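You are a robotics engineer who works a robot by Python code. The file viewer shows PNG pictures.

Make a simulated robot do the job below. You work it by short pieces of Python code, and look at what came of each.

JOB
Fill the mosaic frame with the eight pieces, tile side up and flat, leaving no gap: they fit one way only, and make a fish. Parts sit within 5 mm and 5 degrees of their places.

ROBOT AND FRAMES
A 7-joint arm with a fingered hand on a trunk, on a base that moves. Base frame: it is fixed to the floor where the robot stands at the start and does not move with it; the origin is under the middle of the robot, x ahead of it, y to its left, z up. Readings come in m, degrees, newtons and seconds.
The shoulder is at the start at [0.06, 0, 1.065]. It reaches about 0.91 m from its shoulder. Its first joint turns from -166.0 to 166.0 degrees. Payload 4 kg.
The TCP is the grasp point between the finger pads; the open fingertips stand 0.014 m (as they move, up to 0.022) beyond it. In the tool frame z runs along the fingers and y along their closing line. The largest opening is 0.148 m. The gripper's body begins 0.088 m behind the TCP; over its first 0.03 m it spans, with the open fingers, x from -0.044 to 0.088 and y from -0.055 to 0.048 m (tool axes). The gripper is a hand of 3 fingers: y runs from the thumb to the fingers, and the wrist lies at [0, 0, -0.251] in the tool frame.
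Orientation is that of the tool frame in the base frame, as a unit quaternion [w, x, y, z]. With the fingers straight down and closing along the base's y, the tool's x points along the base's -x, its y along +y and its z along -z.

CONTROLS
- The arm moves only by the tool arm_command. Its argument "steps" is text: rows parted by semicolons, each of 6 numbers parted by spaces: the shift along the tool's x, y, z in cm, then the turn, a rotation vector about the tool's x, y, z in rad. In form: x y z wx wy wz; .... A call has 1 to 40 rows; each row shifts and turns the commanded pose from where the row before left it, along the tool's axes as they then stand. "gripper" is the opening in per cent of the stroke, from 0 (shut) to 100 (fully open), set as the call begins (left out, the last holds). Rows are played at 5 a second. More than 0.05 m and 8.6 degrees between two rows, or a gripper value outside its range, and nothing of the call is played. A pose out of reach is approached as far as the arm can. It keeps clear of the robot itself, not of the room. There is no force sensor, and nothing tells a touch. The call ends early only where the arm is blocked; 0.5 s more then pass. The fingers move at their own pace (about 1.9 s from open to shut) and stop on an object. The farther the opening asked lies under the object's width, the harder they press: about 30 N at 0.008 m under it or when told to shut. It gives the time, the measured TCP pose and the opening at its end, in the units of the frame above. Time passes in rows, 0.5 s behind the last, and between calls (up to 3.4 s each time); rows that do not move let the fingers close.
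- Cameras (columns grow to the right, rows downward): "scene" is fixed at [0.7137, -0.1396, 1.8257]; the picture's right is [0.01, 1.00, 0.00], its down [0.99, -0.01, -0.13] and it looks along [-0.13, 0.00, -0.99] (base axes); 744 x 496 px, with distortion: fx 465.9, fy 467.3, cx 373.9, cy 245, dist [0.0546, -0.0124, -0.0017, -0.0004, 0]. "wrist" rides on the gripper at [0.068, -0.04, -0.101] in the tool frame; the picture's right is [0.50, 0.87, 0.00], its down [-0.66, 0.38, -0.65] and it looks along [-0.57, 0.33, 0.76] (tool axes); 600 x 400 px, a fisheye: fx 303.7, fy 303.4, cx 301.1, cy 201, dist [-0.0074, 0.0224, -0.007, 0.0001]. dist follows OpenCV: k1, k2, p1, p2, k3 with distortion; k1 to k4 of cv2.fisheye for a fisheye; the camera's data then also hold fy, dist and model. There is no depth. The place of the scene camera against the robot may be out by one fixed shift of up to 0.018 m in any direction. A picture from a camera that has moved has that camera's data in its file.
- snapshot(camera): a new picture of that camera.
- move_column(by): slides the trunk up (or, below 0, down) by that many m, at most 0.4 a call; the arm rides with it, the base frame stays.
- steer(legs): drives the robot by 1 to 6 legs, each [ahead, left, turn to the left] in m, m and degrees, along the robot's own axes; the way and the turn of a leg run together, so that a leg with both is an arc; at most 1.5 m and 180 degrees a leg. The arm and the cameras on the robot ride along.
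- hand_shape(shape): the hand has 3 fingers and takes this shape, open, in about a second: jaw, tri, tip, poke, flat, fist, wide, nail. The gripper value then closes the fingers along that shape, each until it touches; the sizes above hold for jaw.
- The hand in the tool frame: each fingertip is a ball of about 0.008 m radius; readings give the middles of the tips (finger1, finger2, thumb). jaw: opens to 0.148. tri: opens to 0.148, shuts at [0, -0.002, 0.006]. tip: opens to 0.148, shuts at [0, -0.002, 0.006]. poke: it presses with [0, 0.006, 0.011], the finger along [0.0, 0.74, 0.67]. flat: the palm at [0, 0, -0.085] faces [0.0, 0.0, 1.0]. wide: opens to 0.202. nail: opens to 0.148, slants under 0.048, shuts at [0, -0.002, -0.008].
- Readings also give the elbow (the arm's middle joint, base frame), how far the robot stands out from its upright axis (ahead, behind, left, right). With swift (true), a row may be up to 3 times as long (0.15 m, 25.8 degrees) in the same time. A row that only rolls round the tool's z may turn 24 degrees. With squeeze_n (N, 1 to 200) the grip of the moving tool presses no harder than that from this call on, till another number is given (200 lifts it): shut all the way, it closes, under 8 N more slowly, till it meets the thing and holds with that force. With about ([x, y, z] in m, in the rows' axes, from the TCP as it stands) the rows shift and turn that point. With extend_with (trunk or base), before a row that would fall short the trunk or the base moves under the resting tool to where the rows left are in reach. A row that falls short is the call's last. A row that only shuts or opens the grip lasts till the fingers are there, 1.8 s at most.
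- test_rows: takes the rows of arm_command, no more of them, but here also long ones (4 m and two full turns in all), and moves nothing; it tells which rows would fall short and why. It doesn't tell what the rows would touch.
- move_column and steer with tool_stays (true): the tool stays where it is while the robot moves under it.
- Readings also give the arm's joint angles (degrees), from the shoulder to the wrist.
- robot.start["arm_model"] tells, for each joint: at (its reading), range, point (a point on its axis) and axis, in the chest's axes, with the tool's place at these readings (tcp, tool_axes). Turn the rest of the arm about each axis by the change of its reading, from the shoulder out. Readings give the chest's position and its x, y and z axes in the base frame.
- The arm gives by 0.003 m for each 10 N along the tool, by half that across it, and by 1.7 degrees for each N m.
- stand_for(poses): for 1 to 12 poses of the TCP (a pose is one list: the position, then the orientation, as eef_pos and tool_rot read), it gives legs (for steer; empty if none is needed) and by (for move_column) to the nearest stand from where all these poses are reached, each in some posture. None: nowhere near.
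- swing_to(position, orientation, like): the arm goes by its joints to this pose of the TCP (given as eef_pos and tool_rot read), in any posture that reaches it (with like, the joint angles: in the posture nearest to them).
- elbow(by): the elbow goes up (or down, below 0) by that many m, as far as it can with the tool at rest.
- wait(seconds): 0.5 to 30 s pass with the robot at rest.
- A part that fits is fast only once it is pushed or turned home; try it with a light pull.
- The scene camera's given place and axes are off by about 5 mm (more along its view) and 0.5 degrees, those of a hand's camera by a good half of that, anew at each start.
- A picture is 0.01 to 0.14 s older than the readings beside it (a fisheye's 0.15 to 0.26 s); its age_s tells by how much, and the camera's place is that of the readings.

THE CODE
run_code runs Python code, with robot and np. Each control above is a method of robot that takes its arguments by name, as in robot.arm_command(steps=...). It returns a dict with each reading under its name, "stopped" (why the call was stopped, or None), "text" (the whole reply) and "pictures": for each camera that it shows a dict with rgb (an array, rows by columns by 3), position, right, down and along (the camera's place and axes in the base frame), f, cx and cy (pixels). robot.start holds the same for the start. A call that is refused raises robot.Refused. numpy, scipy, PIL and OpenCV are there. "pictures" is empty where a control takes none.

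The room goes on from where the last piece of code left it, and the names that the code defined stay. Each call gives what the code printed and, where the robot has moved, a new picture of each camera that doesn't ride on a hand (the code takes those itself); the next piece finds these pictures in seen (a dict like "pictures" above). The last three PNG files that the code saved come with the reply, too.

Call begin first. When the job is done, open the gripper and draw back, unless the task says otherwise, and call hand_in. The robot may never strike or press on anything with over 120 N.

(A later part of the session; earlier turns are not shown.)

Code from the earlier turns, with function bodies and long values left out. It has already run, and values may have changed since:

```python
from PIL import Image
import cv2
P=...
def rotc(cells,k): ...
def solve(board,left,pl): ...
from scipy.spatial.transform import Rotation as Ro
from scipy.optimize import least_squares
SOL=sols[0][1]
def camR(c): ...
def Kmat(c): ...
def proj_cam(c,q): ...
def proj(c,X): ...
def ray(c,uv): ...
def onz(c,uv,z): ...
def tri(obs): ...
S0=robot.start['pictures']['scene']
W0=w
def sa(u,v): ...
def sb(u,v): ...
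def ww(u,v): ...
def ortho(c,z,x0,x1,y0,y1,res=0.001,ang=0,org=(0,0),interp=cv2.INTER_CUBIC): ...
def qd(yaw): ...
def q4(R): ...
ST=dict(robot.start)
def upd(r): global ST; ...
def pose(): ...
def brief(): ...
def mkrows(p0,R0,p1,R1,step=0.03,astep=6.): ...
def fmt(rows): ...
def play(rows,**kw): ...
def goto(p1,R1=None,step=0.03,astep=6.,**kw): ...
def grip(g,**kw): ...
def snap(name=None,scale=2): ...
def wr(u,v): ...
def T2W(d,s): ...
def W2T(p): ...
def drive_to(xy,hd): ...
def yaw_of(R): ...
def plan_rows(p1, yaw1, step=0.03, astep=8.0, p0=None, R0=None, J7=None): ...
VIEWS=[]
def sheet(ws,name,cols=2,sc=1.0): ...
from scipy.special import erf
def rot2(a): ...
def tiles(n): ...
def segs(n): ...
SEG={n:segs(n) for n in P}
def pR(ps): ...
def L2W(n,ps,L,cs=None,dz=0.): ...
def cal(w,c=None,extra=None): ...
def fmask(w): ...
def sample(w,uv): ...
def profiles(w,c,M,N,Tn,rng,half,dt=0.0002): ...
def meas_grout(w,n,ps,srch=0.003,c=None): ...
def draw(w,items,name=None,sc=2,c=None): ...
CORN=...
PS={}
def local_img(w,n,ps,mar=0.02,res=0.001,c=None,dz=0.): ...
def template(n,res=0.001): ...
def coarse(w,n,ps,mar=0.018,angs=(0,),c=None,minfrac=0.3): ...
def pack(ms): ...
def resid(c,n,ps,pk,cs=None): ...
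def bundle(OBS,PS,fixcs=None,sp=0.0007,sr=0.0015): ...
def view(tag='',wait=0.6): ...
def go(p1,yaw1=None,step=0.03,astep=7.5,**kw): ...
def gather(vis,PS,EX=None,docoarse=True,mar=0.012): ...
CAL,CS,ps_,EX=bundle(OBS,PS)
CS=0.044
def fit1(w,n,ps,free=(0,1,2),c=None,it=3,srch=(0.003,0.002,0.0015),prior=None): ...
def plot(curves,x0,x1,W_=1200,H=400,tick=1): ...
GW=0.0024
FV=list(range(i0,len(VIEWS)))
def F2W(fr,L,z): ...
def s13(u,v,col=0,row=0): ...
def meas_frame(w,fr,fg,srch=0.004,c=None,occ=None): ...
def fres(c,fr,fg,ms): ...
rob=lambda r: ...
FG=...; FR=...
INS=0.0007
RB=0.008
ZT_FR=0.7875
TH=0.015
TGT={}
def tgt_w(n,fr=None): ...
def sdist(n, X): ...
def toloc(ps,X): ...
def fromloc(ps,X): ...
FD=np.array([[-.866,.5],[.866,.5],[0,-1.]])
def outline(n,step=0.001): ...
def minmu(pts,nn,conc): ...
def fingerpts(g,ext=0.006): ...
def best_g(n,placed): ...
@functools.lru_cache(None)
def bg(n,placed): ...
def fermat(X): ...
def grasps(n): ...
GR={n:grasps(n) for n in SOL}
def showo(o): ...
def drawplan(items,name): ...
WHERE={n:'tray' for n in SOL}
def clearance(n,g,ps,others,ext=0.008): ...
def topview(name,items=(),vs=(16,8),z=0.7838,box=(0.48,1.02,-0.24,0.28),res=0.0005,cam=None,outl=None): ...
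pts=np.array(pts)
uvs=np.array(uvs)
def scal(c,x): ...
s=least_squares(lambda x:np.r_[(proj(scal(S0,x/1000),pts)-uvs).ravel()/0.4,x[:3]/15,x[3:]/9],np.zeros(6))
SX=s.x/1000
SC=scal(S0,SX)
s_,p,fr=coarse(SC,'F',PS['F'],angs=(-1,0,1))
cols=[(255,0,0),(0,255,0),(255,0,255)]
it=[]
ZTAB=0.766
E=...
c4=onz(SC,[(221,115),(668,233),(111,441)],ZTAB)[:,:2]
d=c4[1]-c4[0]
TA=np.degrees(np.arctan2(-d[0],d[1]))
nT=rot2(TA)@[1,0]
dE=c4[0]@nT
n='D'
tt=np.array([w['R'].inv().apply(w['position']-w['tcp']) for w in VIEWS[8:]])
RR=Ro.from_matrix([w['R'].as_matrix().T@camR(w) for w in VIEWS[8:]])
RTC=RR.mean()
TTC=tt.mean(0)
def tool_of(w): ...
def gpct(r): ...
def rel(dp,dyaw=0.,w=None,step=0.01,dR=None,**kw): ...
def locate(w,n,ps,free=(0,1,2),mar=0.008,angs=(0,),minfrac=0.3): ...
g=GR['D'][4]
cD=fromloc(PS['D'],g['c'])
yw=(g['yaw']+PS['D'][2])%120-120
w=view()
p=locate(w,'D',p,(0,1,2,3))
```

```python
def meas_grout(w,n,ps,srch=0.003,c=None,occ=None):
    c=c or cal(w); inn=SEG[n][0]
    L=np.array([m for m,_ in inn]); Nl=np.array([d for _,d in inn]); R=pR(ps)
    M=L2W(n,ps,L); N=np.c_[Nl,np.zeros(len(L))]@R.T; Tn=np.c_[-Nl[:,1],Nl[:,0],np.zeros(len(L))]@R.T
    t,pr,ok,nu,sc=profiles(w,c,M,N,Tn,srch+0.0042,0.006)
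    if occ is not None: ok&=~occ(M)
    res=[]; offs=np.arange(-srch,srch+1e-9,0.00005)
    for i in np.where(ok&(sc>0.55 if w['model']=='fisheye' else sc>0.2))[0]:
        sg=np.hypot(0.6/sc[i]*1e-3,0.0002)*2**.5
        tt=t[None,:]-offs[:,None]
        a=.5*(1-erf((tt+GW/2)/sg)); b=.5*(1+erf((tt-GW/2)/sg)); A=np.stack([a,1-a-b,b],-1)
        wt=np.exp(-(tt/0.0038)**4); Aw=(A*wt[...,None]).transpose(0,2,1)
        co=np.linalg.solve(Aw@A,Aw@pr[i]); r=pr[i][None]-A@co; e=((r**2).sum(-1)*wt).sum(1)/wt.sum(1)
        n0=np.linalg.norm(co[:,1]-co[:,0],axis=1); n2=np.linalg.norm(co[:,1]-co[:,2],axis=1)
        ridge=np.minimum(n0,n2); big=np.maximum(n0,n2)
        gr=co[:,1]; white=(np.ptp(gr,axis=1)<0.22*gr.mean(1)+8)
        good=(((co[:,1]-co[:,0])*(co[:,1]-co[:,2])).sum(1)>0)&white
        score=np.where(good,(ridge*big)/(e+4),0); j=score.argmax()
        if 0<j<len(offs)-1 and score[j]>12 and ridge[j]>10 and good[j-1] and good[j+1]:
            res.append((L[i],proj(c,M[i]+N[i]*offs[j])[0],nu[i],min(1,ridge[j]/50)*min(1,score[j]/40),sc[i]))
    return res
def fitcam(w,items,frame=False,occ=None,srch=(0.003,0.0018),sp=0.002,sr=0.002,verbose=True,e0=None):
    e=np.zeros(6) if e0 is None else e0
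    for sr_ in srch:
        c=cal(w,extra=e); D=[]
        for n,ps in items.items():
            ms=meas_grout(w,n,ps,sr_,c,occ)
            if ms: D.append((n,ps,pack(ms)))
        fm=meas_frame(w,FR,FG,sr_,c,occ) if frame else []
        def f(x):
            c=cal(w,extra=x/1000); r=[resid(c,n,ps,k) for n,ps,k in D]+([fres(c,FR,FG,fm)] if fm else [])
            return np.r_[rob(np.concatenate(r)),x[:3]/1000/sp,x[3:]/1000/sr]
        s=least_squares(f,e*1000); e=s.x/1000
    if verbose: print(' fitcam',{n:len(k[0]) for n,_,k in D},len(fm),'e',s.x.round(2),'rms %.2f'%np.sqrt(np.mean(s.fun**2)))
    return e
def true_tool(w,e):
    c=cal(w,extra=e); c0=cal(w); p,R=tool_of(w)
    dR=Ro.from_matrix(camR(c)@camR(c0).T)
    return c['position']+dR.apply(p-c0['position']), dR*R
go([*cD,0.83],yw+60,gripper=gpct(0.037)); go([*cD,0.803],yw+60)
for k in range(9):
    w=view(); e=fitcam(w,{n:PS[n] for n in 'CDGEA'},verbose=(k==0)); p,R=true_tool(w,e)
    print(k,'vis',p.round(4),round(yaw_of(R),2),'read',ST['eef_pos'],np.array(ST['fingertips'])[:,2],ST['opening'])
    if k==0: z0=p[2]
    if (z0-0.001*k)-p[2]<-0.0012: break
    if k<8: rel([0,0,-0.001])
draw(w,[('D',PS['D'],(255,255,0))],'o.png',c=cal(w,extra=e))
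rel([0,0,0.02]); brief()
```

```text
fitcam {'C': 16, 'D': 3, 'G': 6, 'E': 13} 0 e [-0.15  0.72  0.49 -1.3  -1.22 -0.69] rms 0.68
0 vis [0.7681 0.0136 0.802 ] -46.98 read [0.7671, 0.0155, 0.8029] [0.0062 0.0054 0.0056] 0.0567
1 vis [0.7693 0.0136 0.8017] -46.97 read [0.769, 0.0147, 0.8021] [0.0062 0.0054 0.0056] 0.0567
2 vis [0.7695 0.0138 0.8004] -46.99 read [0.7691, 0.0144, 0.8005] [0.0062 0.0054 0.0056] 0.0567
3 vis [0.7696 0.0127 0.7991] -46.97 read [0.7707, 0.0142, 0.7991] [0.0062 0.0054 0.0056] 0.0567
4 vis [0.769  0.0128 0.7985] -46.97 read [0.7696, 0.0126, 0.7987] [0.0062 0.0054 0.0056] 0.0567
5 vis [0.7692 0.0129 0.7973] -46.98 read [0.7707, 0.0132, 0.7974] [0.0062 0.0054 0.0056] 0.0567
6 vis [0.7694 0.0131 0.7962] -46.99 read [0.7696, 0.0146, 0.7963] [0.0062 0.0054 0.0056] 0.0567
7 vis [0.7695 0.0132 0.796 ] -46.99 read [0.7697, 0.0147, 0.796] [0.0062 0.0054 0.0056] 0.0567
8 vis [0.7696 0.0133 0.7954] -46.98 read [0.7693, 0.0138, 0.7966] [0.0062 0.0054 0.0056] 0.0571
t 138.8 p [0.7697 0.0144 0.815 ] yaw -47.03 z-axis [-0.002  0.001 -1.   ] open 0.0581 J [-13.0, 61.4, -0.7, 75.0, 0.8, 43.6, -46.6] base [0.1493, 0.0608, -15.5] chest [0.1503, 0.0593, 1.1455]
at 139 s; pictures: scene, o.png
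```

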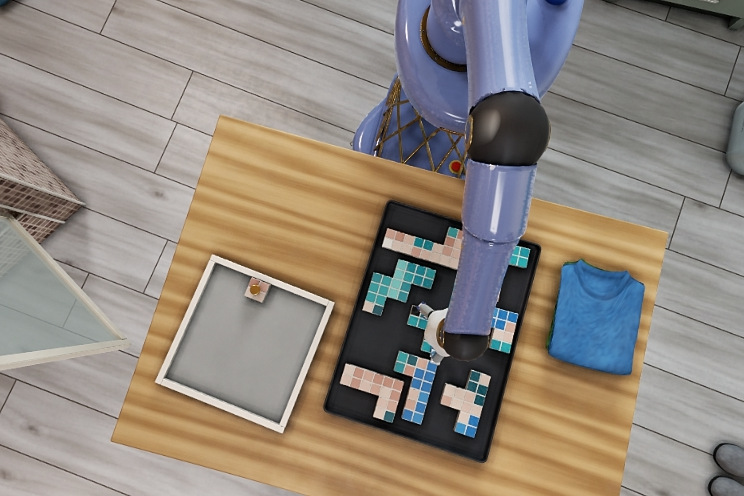

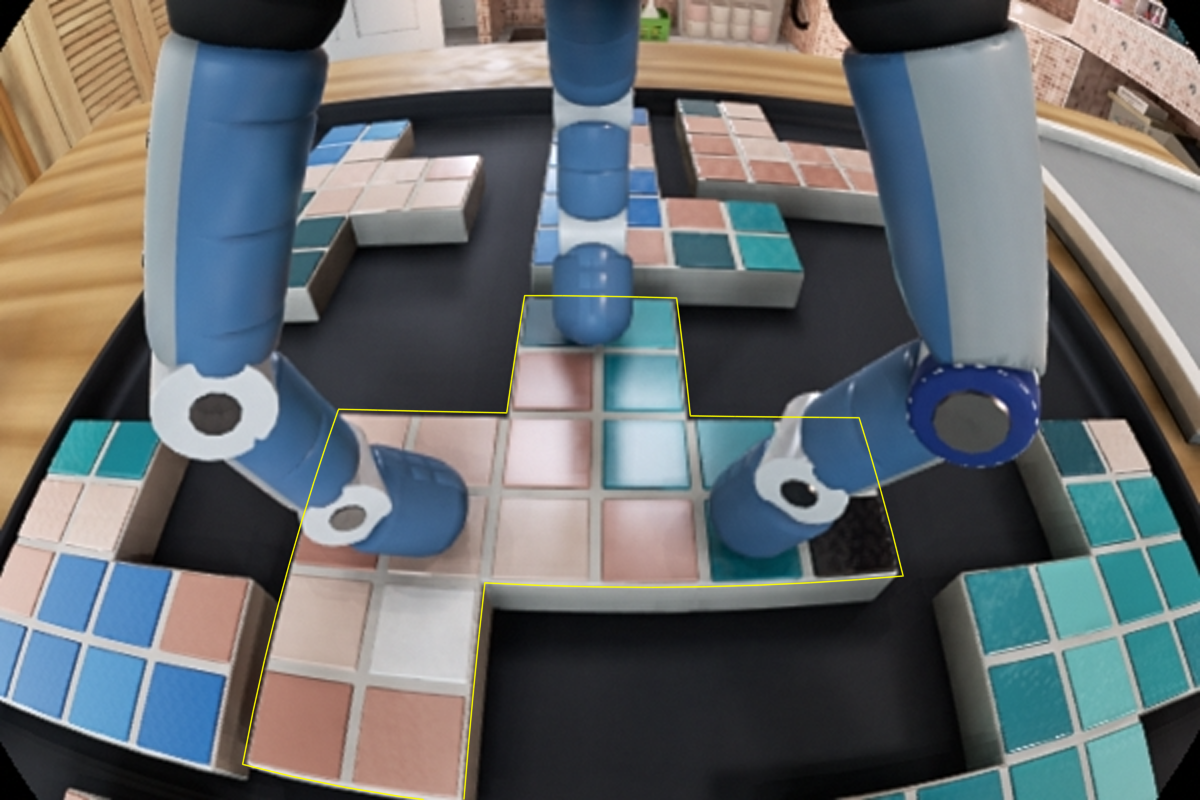

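```python
HC=0.0127
def zgrip(top,depth): return top-depth+HC-RB
def statics(excl=(),where=None): return {n:PS[n] for n in PS if n not in excl and (where is None or WHERE.get(n)==where)}
def approach(n,g,yaw,depth=0.004,margin=0.007,h=0.022):
    c=fromloc(PS[n],g['c']); z=zgrip(PS[n][3],depth)
    go([*c,z+h],yaw,gripper=gpct(g['rr'].max()+margin))
    for it in range(3):
        w=view(); p=locate(w,n,PS[n],(0,1,2,3),mar=0.005)
        tp,tR=tool_of(w); c=fromloc(p,g['c']); dy=(g['yaw']+p[2]-yaw_of(tR)+60)%120-60
        d=np.r_[c-tp[:2],zgrip(p[3],depth)-tp[2]]; print(' corr',(d*1000).round(1),round(dy,2))
        if np.linalg.norm(d[:2])<0.0005 and abs(dy)<0.5: break
        rel([d[0],d[1],0],dy,w); d[:2]=0
    return d,w
def inhand(w,n,ps,free=(0,1,2,3,4,5)):
    ps=np.r_[ps,0,0][:6]
    p=locate(w,n,ps,free,mar=0.005)
    tp,tR=tool_of(w)
    return p,(tR.inv().apply([p[0],p[1],p[3]]-tp),tR.inv()*Ro.from_matrix(pR(p)))
def ps_from(tp,tR,H):
    x=tp+tR.apply(H[0]); M=(tR*H[1]); z=M.as_matrix()[:,2]
    ax=np.cross([0,0,1.],z); tl=ax/max(np.linalg.norm(ax),1e-9)*np.arcsin(np.linalg.norm(ax))
    a=(Ro.from_rotvec(tl).inv()*M).as_rotvec()[2]
    return np.array([x[0],x[1],np.degrees(a),x[2],np.degrees(tl[0]),np.degrees(tl[1])])
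d,w=approach('D',g,yw)
rel(d,0,w,step=0.006); w=view(); brief(); p=locate(w,'D',PS['D'],(0,1,2,3)); print('depth',p[3]-(tool_of(w)[0][2]-HC+RB))
a=draw(w,[('D',p,(255,255,0))])
grip(0,squeeze_n=12); w=view(); brief(); print(ST['fingertips'])
p,HD=inhand(w,'D',p); print(HD[0])
b=draw(w,[('D',p,(255,255,0))]); Image.fromarray(np.vstack([a,b])).save('o.png')
```

```text
locate D ncc 0.90 vis 0.95 n 16 (array([1.06, 1.12, 0.04, 1.09]), array([0.08, 0.23, 0.1 , 0.28]))
 corr [  0.    1.2 -21.6] 0.1
 locate D ncc 0.88 vis 0.95 n 16 (array([-0.07,  0.48,  0.14,  0.11]), array([0.09, 0.25, 0.11, 0.3 ]))
 corr [  0.8  -0.  -21.5] 0.12
 locate D ncc 0.89 vis 0.96 n 16 (array([0.81, 0.54, 0.04, 0.46]), array([0.09, 0.24, 0.11, 0.29]))
 corr [ -0.2   0.  -21.2] 0.07
t 145.4 p [0.7711 0.0166 0.7854] yaw -107.41 z-axis [-0.004  0.002 -1.   ] open 0.0764 J [-21.1, 66.2, -14.1, 72.8, 19.0, 43.4, 3.0] base [0.1493, 0.0608, -15.5] chest [0.1494, 0.0608, 1.1433]
 locate D ncc 0.90 vis 0.93 n 14 (array([1.11, 1.27, 0.02, 1.66]), array([0.09, 0.21, 0.1 , 0.22]))
depth 0.0038313059743545486
t 147.3 p [0.771  0.0166 0.7852] yaw -107.41 z-axis [-0.004  0.002 -1.   ] open 0.0541 J [-21.0, 66.2, -14.0, 72.7, 19.0, 43.5, 2.9] base [0.1493, 0.0608, -15.5] chest [0.1495, 0.0608, 1.1433]
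[[0.0256, 0.0175, 0.0056], [-0.0291, 0.019, 0.0059], [-0.0003, -0.0357, 0.0058]]
 locate D ncc 0.83 vis 0.79 n 13 (array([0.8 , 1.8 , 2.24, 0.53, 0.31, 0.11]), array([0.14, 0.34, 0.16, 0.52, 0.41, 0.26]))
[ 0.0065649  -0.00975616  0.00019504]
at 147 s; pictures: scene, o.png
```

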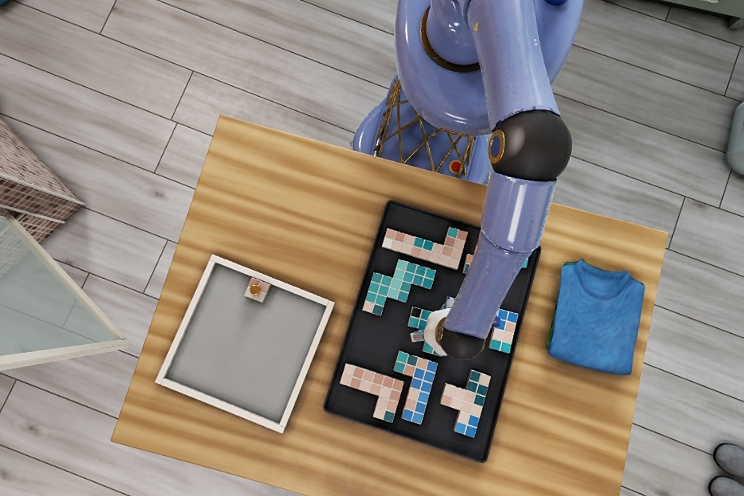

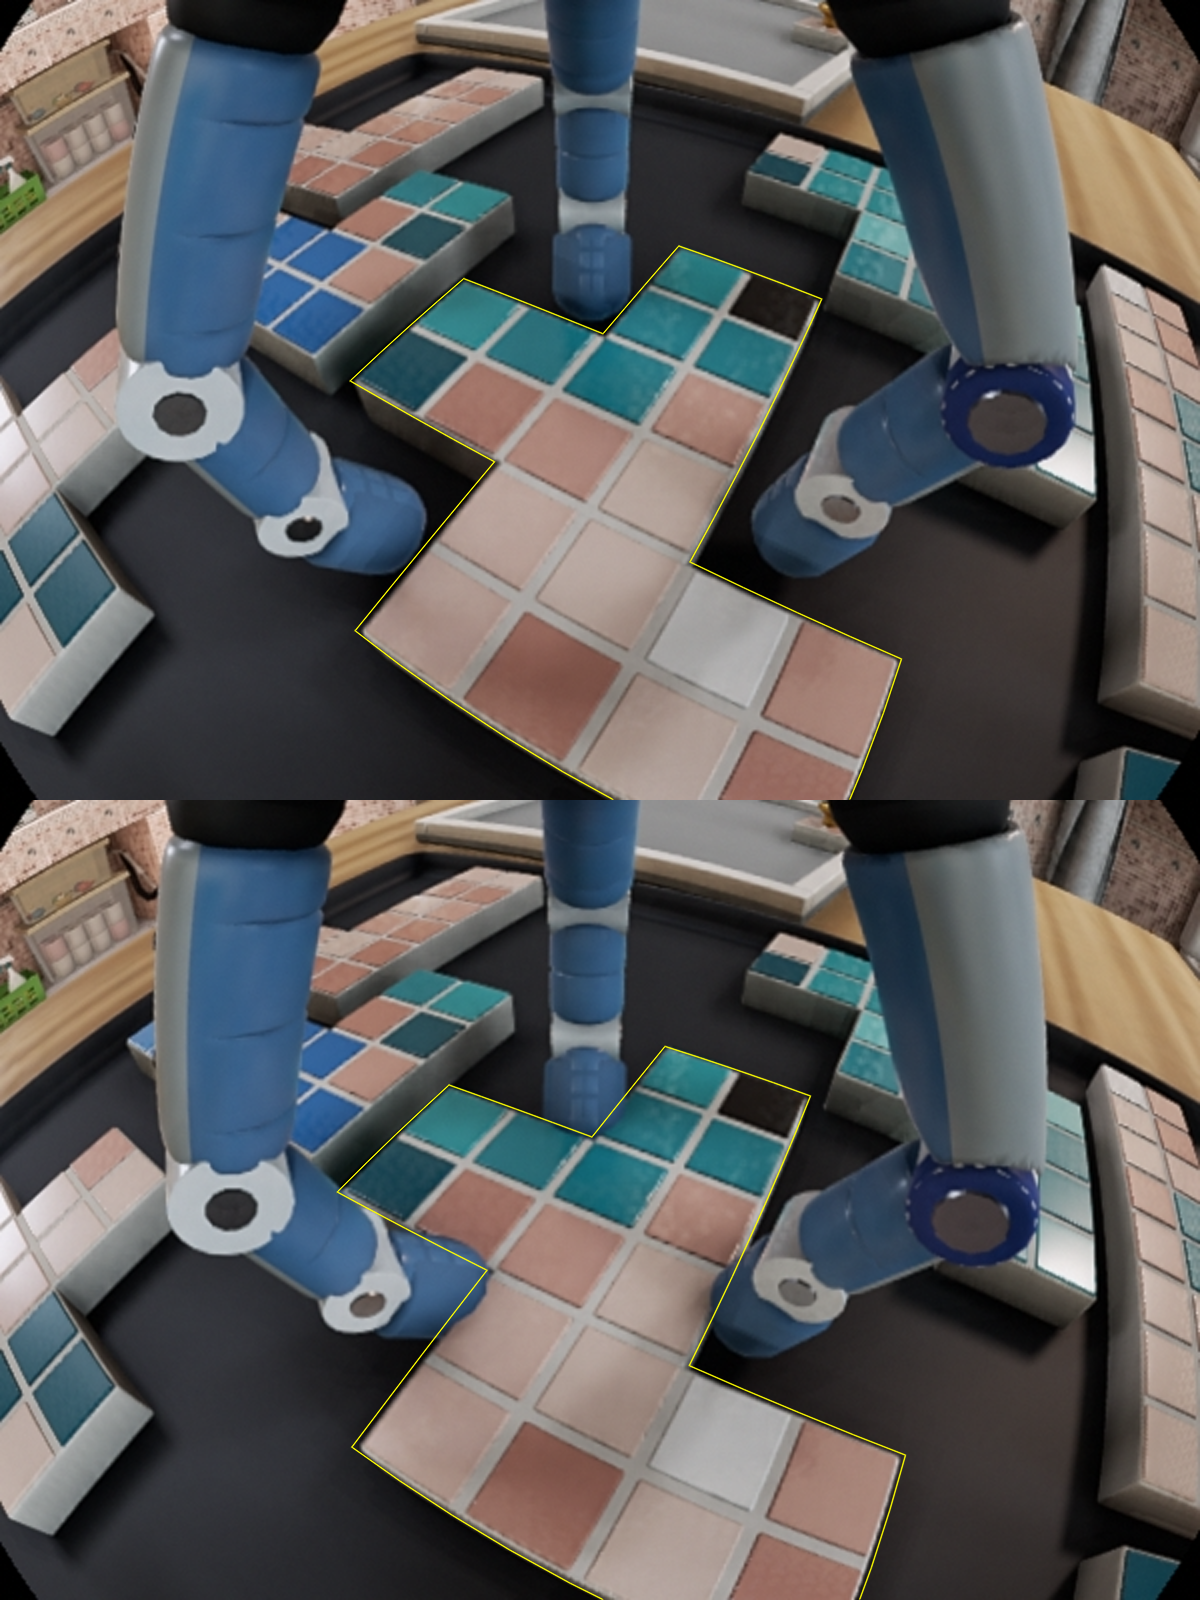

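```python
def check(n,H,wait=0.6,name=None):
    w=view(wait=wait); p=ps_from(*tool_of(w),H); p,H2=inhand(w,n,p)
    print(' in hand',(H2[0]*1000).round(1),'slip',((H2[0]-H[0])*1000).round(1),np.degrees((H[1].inv()*H2[1]).as_rotvec()).round(2),'tilt',p[4:].round(2),'open',ST['opening'])
    if name: draw(w,[(n,p,(255,255,0))],name)
    return H2,w,p
rel([0,0,0.006],step=0.003); HD,w,p=check('D',HD)
rel([0,0,0.03],step=0.008); HD,w,p=check('D',HD)
HD,w,p=check('D',HD,wait=4,name='o.png'); print(ST['fingertips'])
```

```text
locate D ncc 0.86 vis 0.80 n 14 (array([-0.82,  0.12, -0.66, -0.44, -0.52, -0.75]), array([0.14, 0.32, 0.15, 0.48, 0.34, 0.26]))
 in hand [  6.4 -10.6   0.6] slip [-0.1 -0.8  0.4] [-0.29 -0.86 -0.66] tilt [-0.35 -0.8 ] open 0.0537
 locate D ncc 0.89 vis 0.80 n 11 (array([-0.61,  0.55,  0.1 ,  0.1 , -0.44,  0.11]), array([0.18, 0.4 , 0.2 , 0.7 , 0.5 , 0.43]))
 in hand [  6.8 -11.3   0.5] slip [ 0.3 -0.7 -0.1] [-0.45 -0.01  0.11] tilt [-0.7  -0.54] open 0.0537
 locate D ncc 0.88 vis 0.80 n 11 (array([-0.26,  0.12,  0.57, -0.55, -0.57,  0.58]), array([0.18, 0.4 , 0.21, 0.72, 0.51, 0.44]))
 in hand [  6.8 -11.6   1.1] slip [ 0.  -0.3  0.5] [-0.7   0.41  0.58] tilt [-1.27  0.05] open 0.0535
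[[0.0276, 0.0143, 0.0058], [-0.0289, 0.0168, 0.0047], [-0.0004, -0.038, 0.0053]]
at 155 s; pictures: scene, o.png
```

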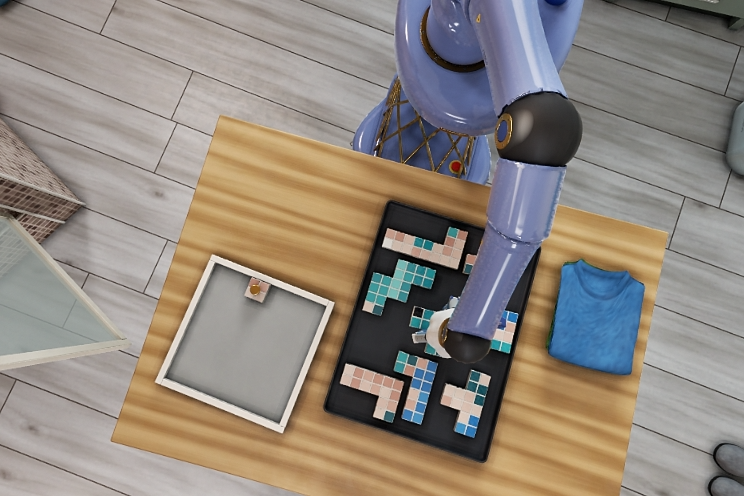

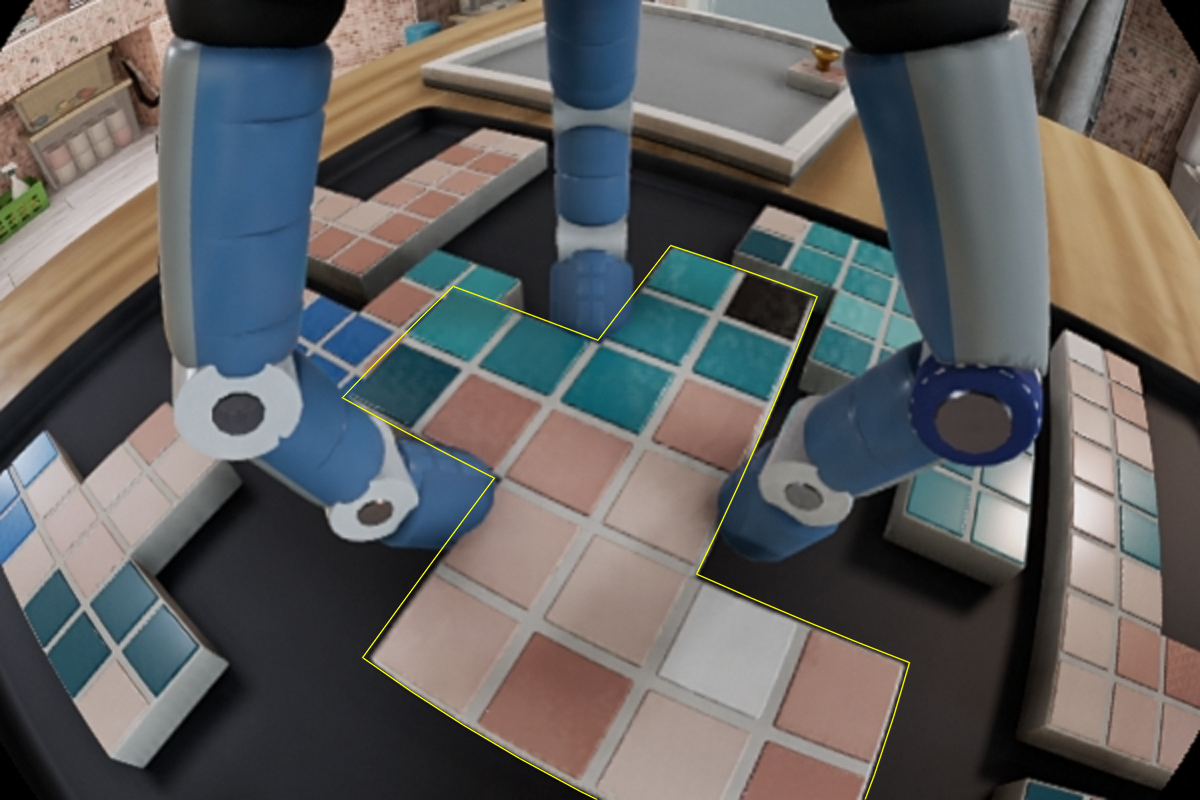

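```python
def tedges(n):
    T=tiles(n); o=[]
    for (r,c) in sorted(T):
        for dr,dc in [(1,0),(0,1),(-1,0),(0,-1)]:
            for u in (-0.21,0.21):
                o.append([(r+.5+dr*.5-dc*u)/2,(c+.5+dc*.5+dr*u)/2,dr,dc,(r+dr,c+dc) not in T])
    return np.array(o,float)
TE={n:tedges(n) for n in P}
EP=np.array([0.0012,0.0005,0.0012,0.0005])   # inset and step height: inner, outer
def edge_pts(n,ps,E,face,ep=None):
    ep=EP if ep is None else ep
    ins=np.where(E[:,4]>0,ep[2],ep[0]); h=np.where(E[:,4]>0,ep[3],ep[1])
    X=L2W(n,ps,E[:,:2]-E[:,2:4]*(ins/CS)[:,None]); X[:,2]-=h*(face>0); return X
def meas_tiles(w,n,ps,srch=0.001,c=None,occ=None):
    c=c or cal(w); E=TE[n]; R=pR(ps); z=np.zeros(len(E))
    N=np.c_[E[:,2:4],z]@R.T; Tn=np.c_[-E[:,3],E[:,2],z]@R.T
    vd=c['position']-L2W(n,ps,E[:,:2]); face=(vd*N).sum(1)/np.linalg.norm(vd,axis=1)
    M=edge_pts(n,ps,E,face)
    t,pr,ok,nu,sc=profiles(w,c,M,N,Tn,srch+0.0028,0.003,dt=0.0001)
    if occ is not None: ok&=~occ(M)
    ok&=sc>0.8; out=[]
    for i in np.where(ok)[0]:
        p=pr[i]; inn=p[:10].mean(0); 
        ww_=(t>0.0002)&(t<srch+0.0013); dist=np.linalg.norm(p-inn,axis=1)
        if E[i,4]>0 and face[i]<0: dirv=p[ww_][dist[ww_].argmax()]-inn
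        else:
            gch=p[ww_].mean(1); k=np.argmin(np.ptp(p[ww_],axis=1)/(gch+1)-gch/2000); dirv=p[ww_][k]-inn
        amp=np.linalg.norm(dirv)
        if amp<14: continue
        s=(p-inn)@dirv/amp**2; g=np.gradient(s); g=np.convolve(g,np.hanning(7)/3,'same')
        m=np.where(np.abs(t)<=srch+1e-9)[0]; j=m[g[m].argmax()]
        if j in (m[0],m[-1]) or g[j]<0.025 or s[j]>0.85 or s[j]<0.1: continue
        if np.linalg.norm(p[:10].std(0))>0.15*amp+2: continue
        tt=t[j]+1e-4*0.5*(g[j-1]-g[j+1])/(g[j-1]-2*g[j]+g[j+1])
        out.append(np.r_[E[i],face[i],proj(c,M[i]+N[i]*tt)[0],nu[i],min(1,amp/60),sc[i]])
    return np.array(out).reshape(-1,12)
def tres(c,n,ps,A,ep=None):
    return ((proj(c,edge_pts(n,ps,A[:,:5],A[:,5],ep))-A[:,6:8])*A[:,8:10]).sum(1)*A[:,10]/0.35
SCL=np.array([1000,1000,1,1000,1,1.])
def fit2(w,n,ps,free=(0,1,2),c=None,occ=None,prior=(10,10,5,5,4,4.),its=(0.0014,0.001)):
    c=c or cal(w); ps=np.r_[ps,0,0][:6].astype(float); p00=ps.copy(); free=list(free)
    for sr in its:
        A=meas_tiles(w,n,ps,sr,c,occ)
        if len(A)<10: return None,A,None
        def f(x):
            p=ps.copy(); p[free]=x/SCL[free]; return np.r_[rob(tres(c,n,p,A)),((p-p00)*SCL/np.array(prior))[free]]
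        s=least_squares(f,(ps*SCL)[free]); ps[free]=s.x/SCL[free]
    return ps,A,np.sqrt(np.diag(np.linalg.inv(s.jac.T@s.jac)))
# learn the edge model on still views
data=[]
for v in [9,10,11,13,15,25,26,27,35,36,37,38,39]:
    w_=VIEWS[v]
    e=fitcam(w_,{n:PS[n] for n in 'ABCDEG'},verbose=False); c=cal(w_,extra=e)
    for n in 'ABCDEGH':
        p,A,sd=fit2(w_,n,PS[n],c=c)
        if p is not None and len(A)>40: data.append((v,n,c,p,A))
print(len(data))
def f(x):
    return np.concatenate([rob(tres(c,n,p+np.r_[x[4+4*i:8+4*i]/SCL[:4],0,0],A,x[:4]/1000)) for i,(v,n,c,p,A) in enumerate(data)])
s=least_squares(f,np.r_[EP*1000,np.zeros(4*len(data))],max_nfev=15); print(s.x[:4],np.sqrt(np.mean(s.fun**2)),len(s.fun)); EP=s.x[:4]/1000
print('dz',s.x[7::4].round(1))
for w_ in VIEWS[-4:]:
    p=ps_from(*tool_of(w_),HD); p,_,_=fit1(w_,'D',p,(0,1,2)); p,A,sd=fit2(w_,'D',p,range(6)); tp,tR=tool_of(w_)
    print(len(A),(tR.inv().apply([p[0],p[1],p[3]]-tp)*1000).round(2),p[[2,4,5]].round(2),sd.round(2),np.sqrt(np.mean(rob(tres(cal(w_),'D',p,A))**2)).round(2))
im=cv2.resize(w_['rgb'],None,fx=2,fy=2,interpolation=cv2.INTER_CUBIC); r=tres(cal(w_),'D',p,A)
for a,rr in zip(A,r): cv2.circle(im,tuple(((a[6:8]+.5)*2-.5).round().astype(int)),2,(0,255,0) if abs(rr)<2 else (255,0,0),-1)
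mk=cv2.resize(fmask(w_).astype(np.uint8),None,fx=2,fy=2)>0; im[mk]=im[mk]*0.7
Image.fromarray(np.rot90(im,2)).save('o.png')
```

```text
33
[ 1.30281271  0.46752948  0.96274782 -0.2281941 ] 0.7103445667270255 2646
dz [ 0.4 -0.   0.2  0.8  1.1  0.3 -0.3  0.6 -0.   1.1  0.1  0.5  0.  -0.
  0.5  0.6  0.9  0.1 -0.1  0.1  0.3 -0.2  0.   0.4 -0.2 -0.1 -0.1 -0.
 -0.   0.2 -0.1  0.1  0. ]
80 [ 6.28 -9.8   0.19] [-15.39   0.22   0.09] [0.03 0.05 0.04 0.08 0.08 0.12] 0.73
83 [  6.2  -10.68   0.6 ] [-15.98  -0.55  -0.91] [0.03 0.05 0.04 0.08 0.08 0.12] 0.71
85 [  6.42 -11.38   0.68] [-15.75  -0.91  -0.79] [0.03 0.05 0.04 0.08 0.08 0.12] 0.74
79 [  6.6  -11.74   0.95] [-15.16  -1.32  -0.07] [0.03 0.06 0.04 0.08 0.08 0.13] 0.73
at 155 s; pictures: o.png
```

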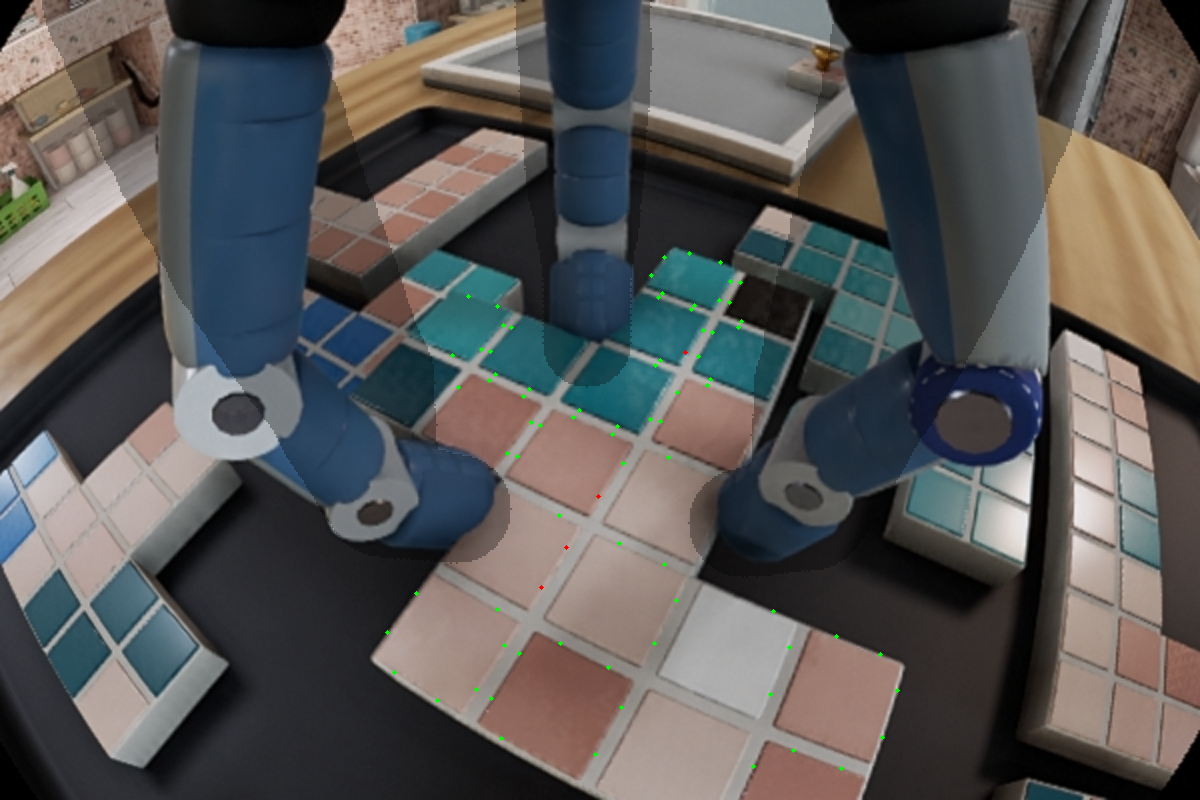

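```python
def locate(w,n,ps,free=(0,1,2),mar=0.008,angs=(0,),minfrac=0.25,c=None,occ=None,verbose=True):
    ps=np.r_[ps,0,0][:6]
    s,p,fr=coarse(w,n,ps,mar=mar,angs=angs,minfrac=minfrac,c=c)
    if p is None: print(' locate',n,'not seen'); return None
    p1,k,sd=fit1(w,n,p,[f for f in free if f<4],c=c,it=2)
    if p1 is not None: p=p1
    p,A,sd=fit2(w,n,p,free,c=c,occ=occ)
    if p is None: print(' locate',n,'failed',s,fr); return None
    if verbose: print(' locate',n,'ncc %.2f vis %.2f n %d'%(s,fr,len(A)),((p-ps)*SCL).round(2),'rms %.2f'%np.sqrt(np.mean(rob(tres(c or cal(w),n,p,A))**2)))
    return p
def inhand(w,n,ps,verbose=False):
    p=locate(w,n,ps,range(6),mar=0.005,angs=(-2,0,2),verbose=verbose)
    tp,tR=tool_of(w)
    return p,(tR.inv().apply([p[0],p[1],p[3]]-tp),tR.inv()*Ro.from_matrix(pR(p)))
def check(n,H,wait=0.6,name=None):
    w=view(wait=wait); p=ps_from(*tool_of(w),H); p,H2=inhand(w,n,p)
    print(' t',ST['clock'],'in hand',(H2[0]*1000).round(1),'slip',((H2[0]-H[0])*1000).round(2),np.degrees((H[1].inv()*H2[1]).as_rotvec()).round(2),'tilt',p[4:].round(2),'z %.4f'%p[3],'open',ST['opening'])
    if name: draw(w,[(n,p,(255,255,0))],name)
    return H2,w,p
rel([0,0,-0.029],step=0.008)
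for k in range(4): HD,w,p=check('D',HD,wait=0.6 if k==0 else 6)
print(ST['fingertips'])
```

```text
t 156.4 in hand [  6.6 -11.8   1. ] slip [-0.18 -0.16 -0.13] [-0.05 -0.16  0.17] tilt [-1.43 -0.09] z 0.7927 open 0.0535
 t 162.4 in hand [  6.6 -11.8   1. ] slip [-0.01  0.02  0.02] [-0.01  0.02 -0.01] tilt [-1.44 -0.06] z 0.7927 open 0.0535
 t 168.4 in hand [  6.6 -11.7   0.9] slip [ 0.01  0.03 -0.04] [0.   0.05 0.01] tilt [-1.42 -0.01] z 0.7927 open 0.0538
 t 174.4 in hand [  6.6 -11.7   0.9] slip [-0.    0.01  0.  ] [-0.01  0.01  0.01] tilt [-1.42  0.  ] z 0.7927 open 0.0538
[[0.0276, 0.0143, 0.0058], [-0.0289, 0.0168, 0.0047], [-0.0004, -0.038, 0.0053]]
at 174 s; pictures: scene
```

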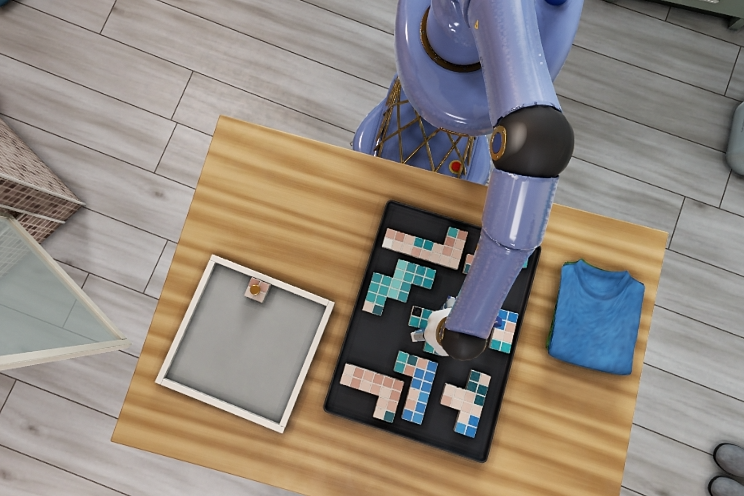

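```python
PS['#']=np.r_[tgt_w('#'),0,0]; WHERE['#']='frame'
for n in PS: PS[n]=np.r_[PS[n],0,0][:6]
def occluder(c,items,margin=0.004,knob=True):
    def occ(M):
        o=np.zeros(len(M),bool); C=c['position']
        for n,ps in items.items():
            for dz in (0,-0.005,-0.01,-TH):
                z=ps[3]+dz; t=(z-C[2])/(M[:,2]-C[2]); X=C[:2]+(M[:,:2]-C[:2])*t[:,None]
                o|=(z>M[:,2]+0.002)&(sdist(n,toloc(ps,X))[0]<margin+INS)
        if knob:
            for z,r in ((0.79,0.009),(0.796,0.009),(0.802,0.016),(0.81,0.016)):
                t=(z-C[2])/(M[:,2]-C[2]); X=C[:2]+(M[:,:2]-C[:2])*t[:,None]
                o|=(z>M[:,2])&(np.linalg.norm(X-PS['#'][:2],axis=1)<r)
        return o
    return occ
def frame_bundle(vs,names,held=None,fit_geo=True,its=2):
    global FR,FG
    for it in range(its):
        Dt=[];Df={}
        for v in vs:
            w=VIEWS[v]; c=cal(w,extra=EX.get(v)); oc=dict((n,PS[n]) for n in names)
            Df[v]=meas_frame(w,FR,FG,0.002,c,occluder(c,oc,0.002))
            for n in names:
                A=meas_tiles(w,n,PS[n],0.0014 if it==0 else 0.001,c,occluder(c,{}))
                if len(A)>3: Dt.append((v,n,A))
        def un(x):
            fr=x[:3]/SCL[:3]; fg=dict(hi=x[3]/1000,ho=x[4]/1000,zw=x[5]/1000)
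            ps={n:x[6+6*i:12+6*i]/SCL for i,n in enumerate(names)}; ex=dict(zip(vs,x[6+6*len(names):].reshape(-1,6)/1000)); return fr,fg,ps,ex
        x0=np.r_[FR*SCL[:3],FG['hi']*1000,FG['ho']*1000,FG['zw']*1000,np.concatenate([PS[n]*SCL for n in names]),np.concatenate([EX.get(v,np.zeros(6))*1000 for v in vs])]
        def f(x):
            fr,fg,ps,ex=un(x); cs={v:cal(VIEWS[v],extra=ex[v]) for v in vs}
            r=[fres(cs[v],fr,fg,Df[v]) for v in vs if Df[v]]+[tres(cs[v],n,ps[n],A) for v,n,A in Dt]
            pr=[np.r_[(ps[n][:4]-PS[n][:4])*SCL[:4]/5,ps[n][4:]/(0.05 if n=='#' else 3)] for n in names]
            return np.r_[rob(np.concatenate(r)),np.concatenate([e/np.r_[[.0007]*3,[.0015]*3] for e in ex.values()]),np.concatenate(pr),(x[:6]-x0[:6])/(3 if fit_geo else np.r_[3,3,3,.02,.02,.3])]
        s=least_squares(f,x0,max_nfev=20); FR,FG,ps,ex=un(s.x); PS.update(ps); EX.update(ex)
    print('FR',FR.round(4),{k:round(float(v),4) for k,v in FG.items()},'rms %.2f'%np.sqrt(np.mean(s.fun**2)),[len(Df[v]) for v in vs])
    for n in names: print(' ',n,'n',sum(len(A) for v,m,A in Dt if m==n),'off (row,col,ang,z,tx,ty)',offs(n,PS[n]))
def offs(n,ps):
    return np.r_[(toloc(FR,ps[:2])-TGT[n][:2])*1000,(ps[2]-FR[2]-TGT[n][2]+180)%360-180,(ps[3]-ZT_FR)*1000,ps[4:6]].round(2)
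frame_bundle(FV,['#'],its=3)
rel([0,0,0.07],step=0.012); WHERE['D']='hand'
drive_to(T2W(-0.262,-0.13),TA); HD,w,p=check('D',HD,name='o.png'); brief()
```

```text
FR [  0.7939  -0.4004 -21.7717] {'hi': 0.1315, 'ho': 0.1448, 'zw': 0.7829} rms 0.59 [25, 17, 35, 42, 24, 28, 52]
  # n 86 off (row,col,ang,z,tx,ty) [ 1.26  0.11  0.2   0.85 -0.01  0.  ]
base [0.093, -0.1639, -15.6] table coords [-0.265 -0.133]
 t 178.6 in hand [  6.7 -11.7   1. ] slip [0.04 0.05 0.05] [-0.01  0.11 -0.05] tilt [-1.38  0.1 ] z 0.8609 open 0.0538
t 178.6 p [ 0.7177 -0.2059  0.8632] yaw -107.41 z-axis [-0.003  0.    -1.   ] open 0.0538 J [-21.9, 56.9, -15.1, 76.1, 16.8, 49.2, 4.1] base [0.0931, -0.1634, -15.6] chest [0.0978, -0.1614, 1.1444]
at 179 s; pictures: scene, o.png
```

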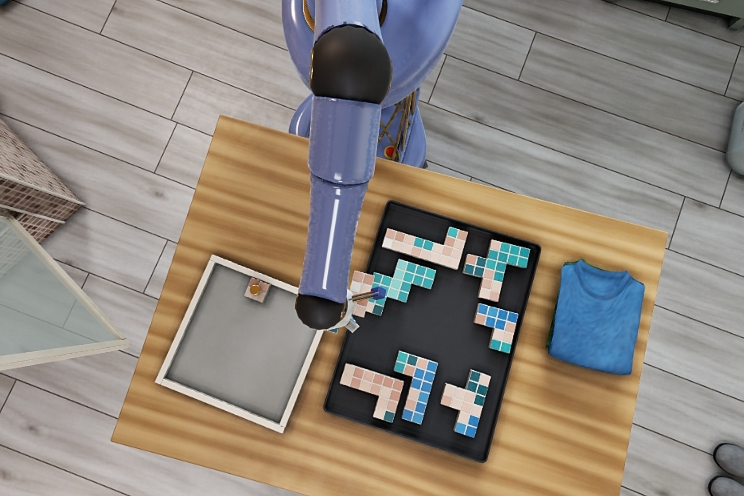

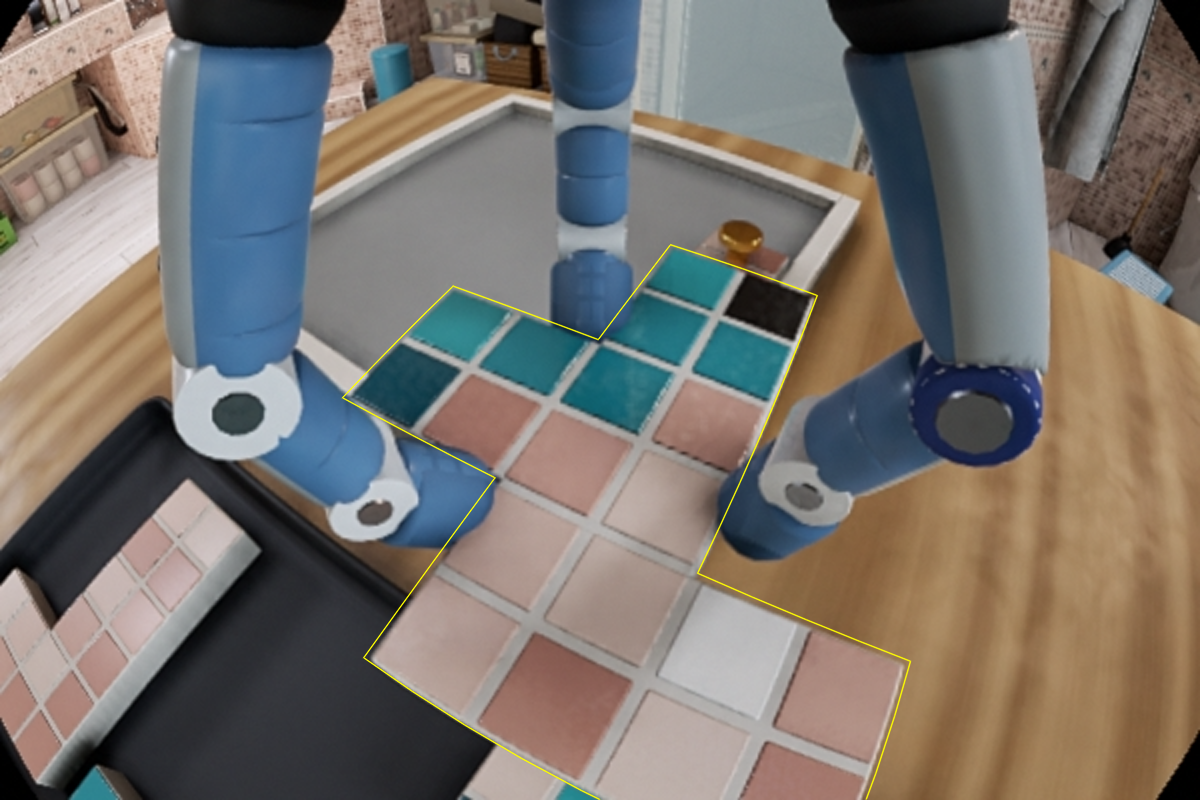

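```python
def placed(): return {n:PS[n] for n in PS if WHERE.get(n)=='frame'}
def fit_scene(w,items,heldps=None,frame=True,sp=0.0015,sr=0.0018,verbose=True):
    e=np.zeros(6); hp=heldps or {}
    for stage,sr_ in enumerate((0.003,0.0014,0.001)):
        c=cal(w,extra=e); held_now={n:(f(c) if callable(f) else f) for n,f in hp.items()}
        oc=occluder(c,held_now); G=[];T=[]
        for n,ps in items.items():
            if stage==0:
                ms=meas_grout(w,n,ps,sr_,c,oc)
                if ms: G.append((n,ps,pack(ms)))
            else:
                A=meas_tiles(w,n,ps,sr_,c,oc)
                if len(A): T.append((n,ps,A))
        fm=meas_frame(w,FR,FG,max(sr_,0.0018),c,occluder(c,{**items,**held_now},0.003)) if frame else []
        if not (G or T or fm): continue
        def f(x):
            c=cal(w,extra=x/1000); r=[resid(c,n,ps,k) for n,ps,k in G]+[tres(c,n,ps,A) for n,ps,A in T]+([fres(c,FR,FG,fm)] if fm else [])
            return np.r_[rob(np.concatenate(r)),x[:3]/1000/sp,x[3:]/1000/sr]
        s=least_squares(f,e*1000); e=s.x/1000
    if verbose: print(' scene',{n:len(A) for n,_,A in T},'frame',len(fm),'e',s.x.round(1),'rms %.2f'%np.sqrt(np.mean(s.fun**2)),'sd',np.sqrt(np.diag(np.linalg.inv(s.jac.T@s.jac)))[:3].round(2))
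    w['fm']=fm; w['T']=T
    return e
def measure(n,H,items=None,name=None,frame=True,wait=0.6):
    items=placed() if items is None else items
    w=view(wait=wait); p=ps_from(*tool_of(w),H); p,H2=inhand(w,n,p)
    e=fit_scene(w,items,{n:p},frame); EX[len(VIEWS)-1]=e
    tp,tR=true_tool(w,e); p=ps_from(tp,tR,H2)
    print(' t',ST['clock'],n,'off',offs(n,p),'slip',((H2[0]-H[0])*1000).round(1),np.degrees((H[1].inv()*H2[1]).as_rotvec()).round(1))
    if name: drawfull(w,e,{**items,n:p},name)
    return H2,w,p,tp,tR
def drawfull(w,e,items,name=None):
    c=cal(w,extra=e); im=np.ascontiguousarray(np.rot90(draw(w,[(n,p,(255,255,0)) for n,p in items.items()],c=c),2))
    for k in ('hi','ho'):
        q=np.array([[-1,-1],[-1,1],[1,1],[1,-1],[-1,-1]])*FG[k]; q=np.vstack([np.linspace(a,b,30) for a,b in zip(q[:-1],q[1:])])
        cv2.polylines(im,[np.round(((proj(c,F2W(FR,q,FG['zw']))+.5)*2-.5)*8).astype(np.int32)],False,(0,255,255),1,cv2.LINE_AA,3)
    for m in w.get('fm',[]): cv2.circle(im,tuple(((m[3]+.5)*2-.5).round().astype(int)),2,(255,0,0),-1)
    im=np.rot90(im,2)
    if name: Image.fromarray(im).save(name)
    return im
def goal(n,drow=0.,dcol=0.,dz=0.,dang=0.):
    t=tgt_w(n); return np.r_[t[:2]+rot2(FR[2])@[drow,dcol],t[2]+dang,t[3]+dz,0,0]
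def move_piece(p,tp,tR,gl,step=0.01,level=True,**kw):
    if not level: gl=np.r_[gl[:4],p[4:6]]
    dR=Ro.from_matrix(pR(gl)@pR(p).T); x0=np.array([p[0],p[1],p[3]]); x1=np.array([gl[0],gl[1],gl[3]])
    return play(mkrows(tp,tR,x1+dR.apply(tp-x0),dR*tR,step,5.),**kw)
def tool_for(gl,H):
    R=Ro.from_matrix(pR(gl))*H[1].inv(); return np.array([gl[0],gl[1],gl[3]])-R.apply(H[0]),R
drive_to(T2W(-0.260,-0.22),TA)
gl=goal('D',0.034,0,0.05); tp,tR=tool_for(gl,HD); print(tp,yaw_of(tR))
go([tp[0],tp[1],0.86],yaw_of(tR),step=0.02,astep=6); go(tp,yaw_of(tR),step=0.01); brief()
HD,w,p,tp,tR=measure('D',HD,name='o.png')
```

```text
base [0.0803, -0.2459, -15.5] table coords [-0.255 -0.215]
[ 0.74235399 -0.43853486  0.83824521] -23.813580939568602
t 184.3 p [ 0.7415 -0.4379  0.8396] yaw -23.9 z-axis [-0.003 -0.005 -1.   ] open 0.0 J [1.7, 71.5, 3.3, 48.2, -4.0, 60.7, -80.3] base [0.0804, -0.2456, -15.5] chest [0.0795, -0.2462, 1.1451]
 locate D failed 0.16753686930061307 0.3897728305785124
Traceback (most recent call last):
  File "code33", line 52, in <module>
    HD,w,p,tp,tR=measure('D',HD,name='o.png')
                 ~~~~~~~^^^^^^^^^^^^^^^^^^^^^
  File "code33", line 26, in measure
    w=view(wait=wait); p=ps_from(*tool_of(w),H); p,H2=inhand(w,n,p)
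                                                      ~~~~~~^^^^^^^
  File "code31", line 15, in inhand
    return p,(tR.inv().apply([p[0],p[1],p[3]]-tp),tR.inv()*Ro.from_matrix(pR(p)))
                              ~^^^
TypeError: 'NoneType' object is not subscriptable
at 185 s; pictures: scene
```

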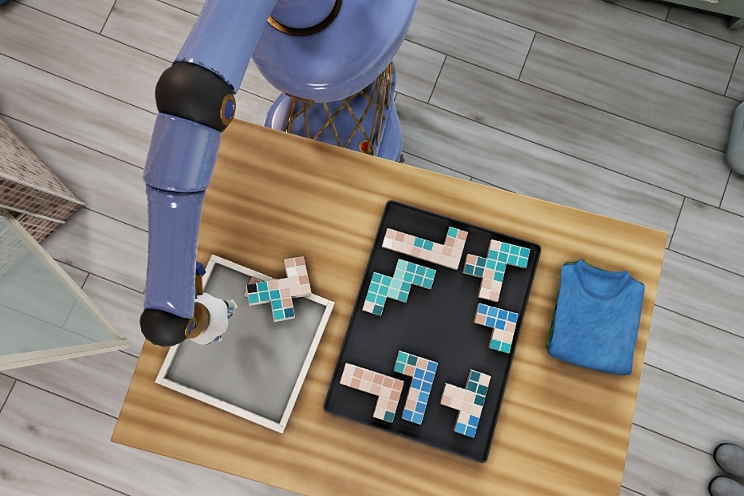

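```python
go([0.735,-0.43,0.89],-24,gripper=100)
i0=len(VIEWS)
for p,y in [([0.69,-0.40,0.88],60),([0.69,-0.34,0.87],-110),([0.64,-0.33,0.87],-50),([0.71,-0.31,0.87],-200)]:
    go(p,y); view('D fallen')
sheet(VIEWS[i0:],'o.png',2,1.3); print(i0)
```

```text
49
at 203 s; pictures: scene, o.png
```

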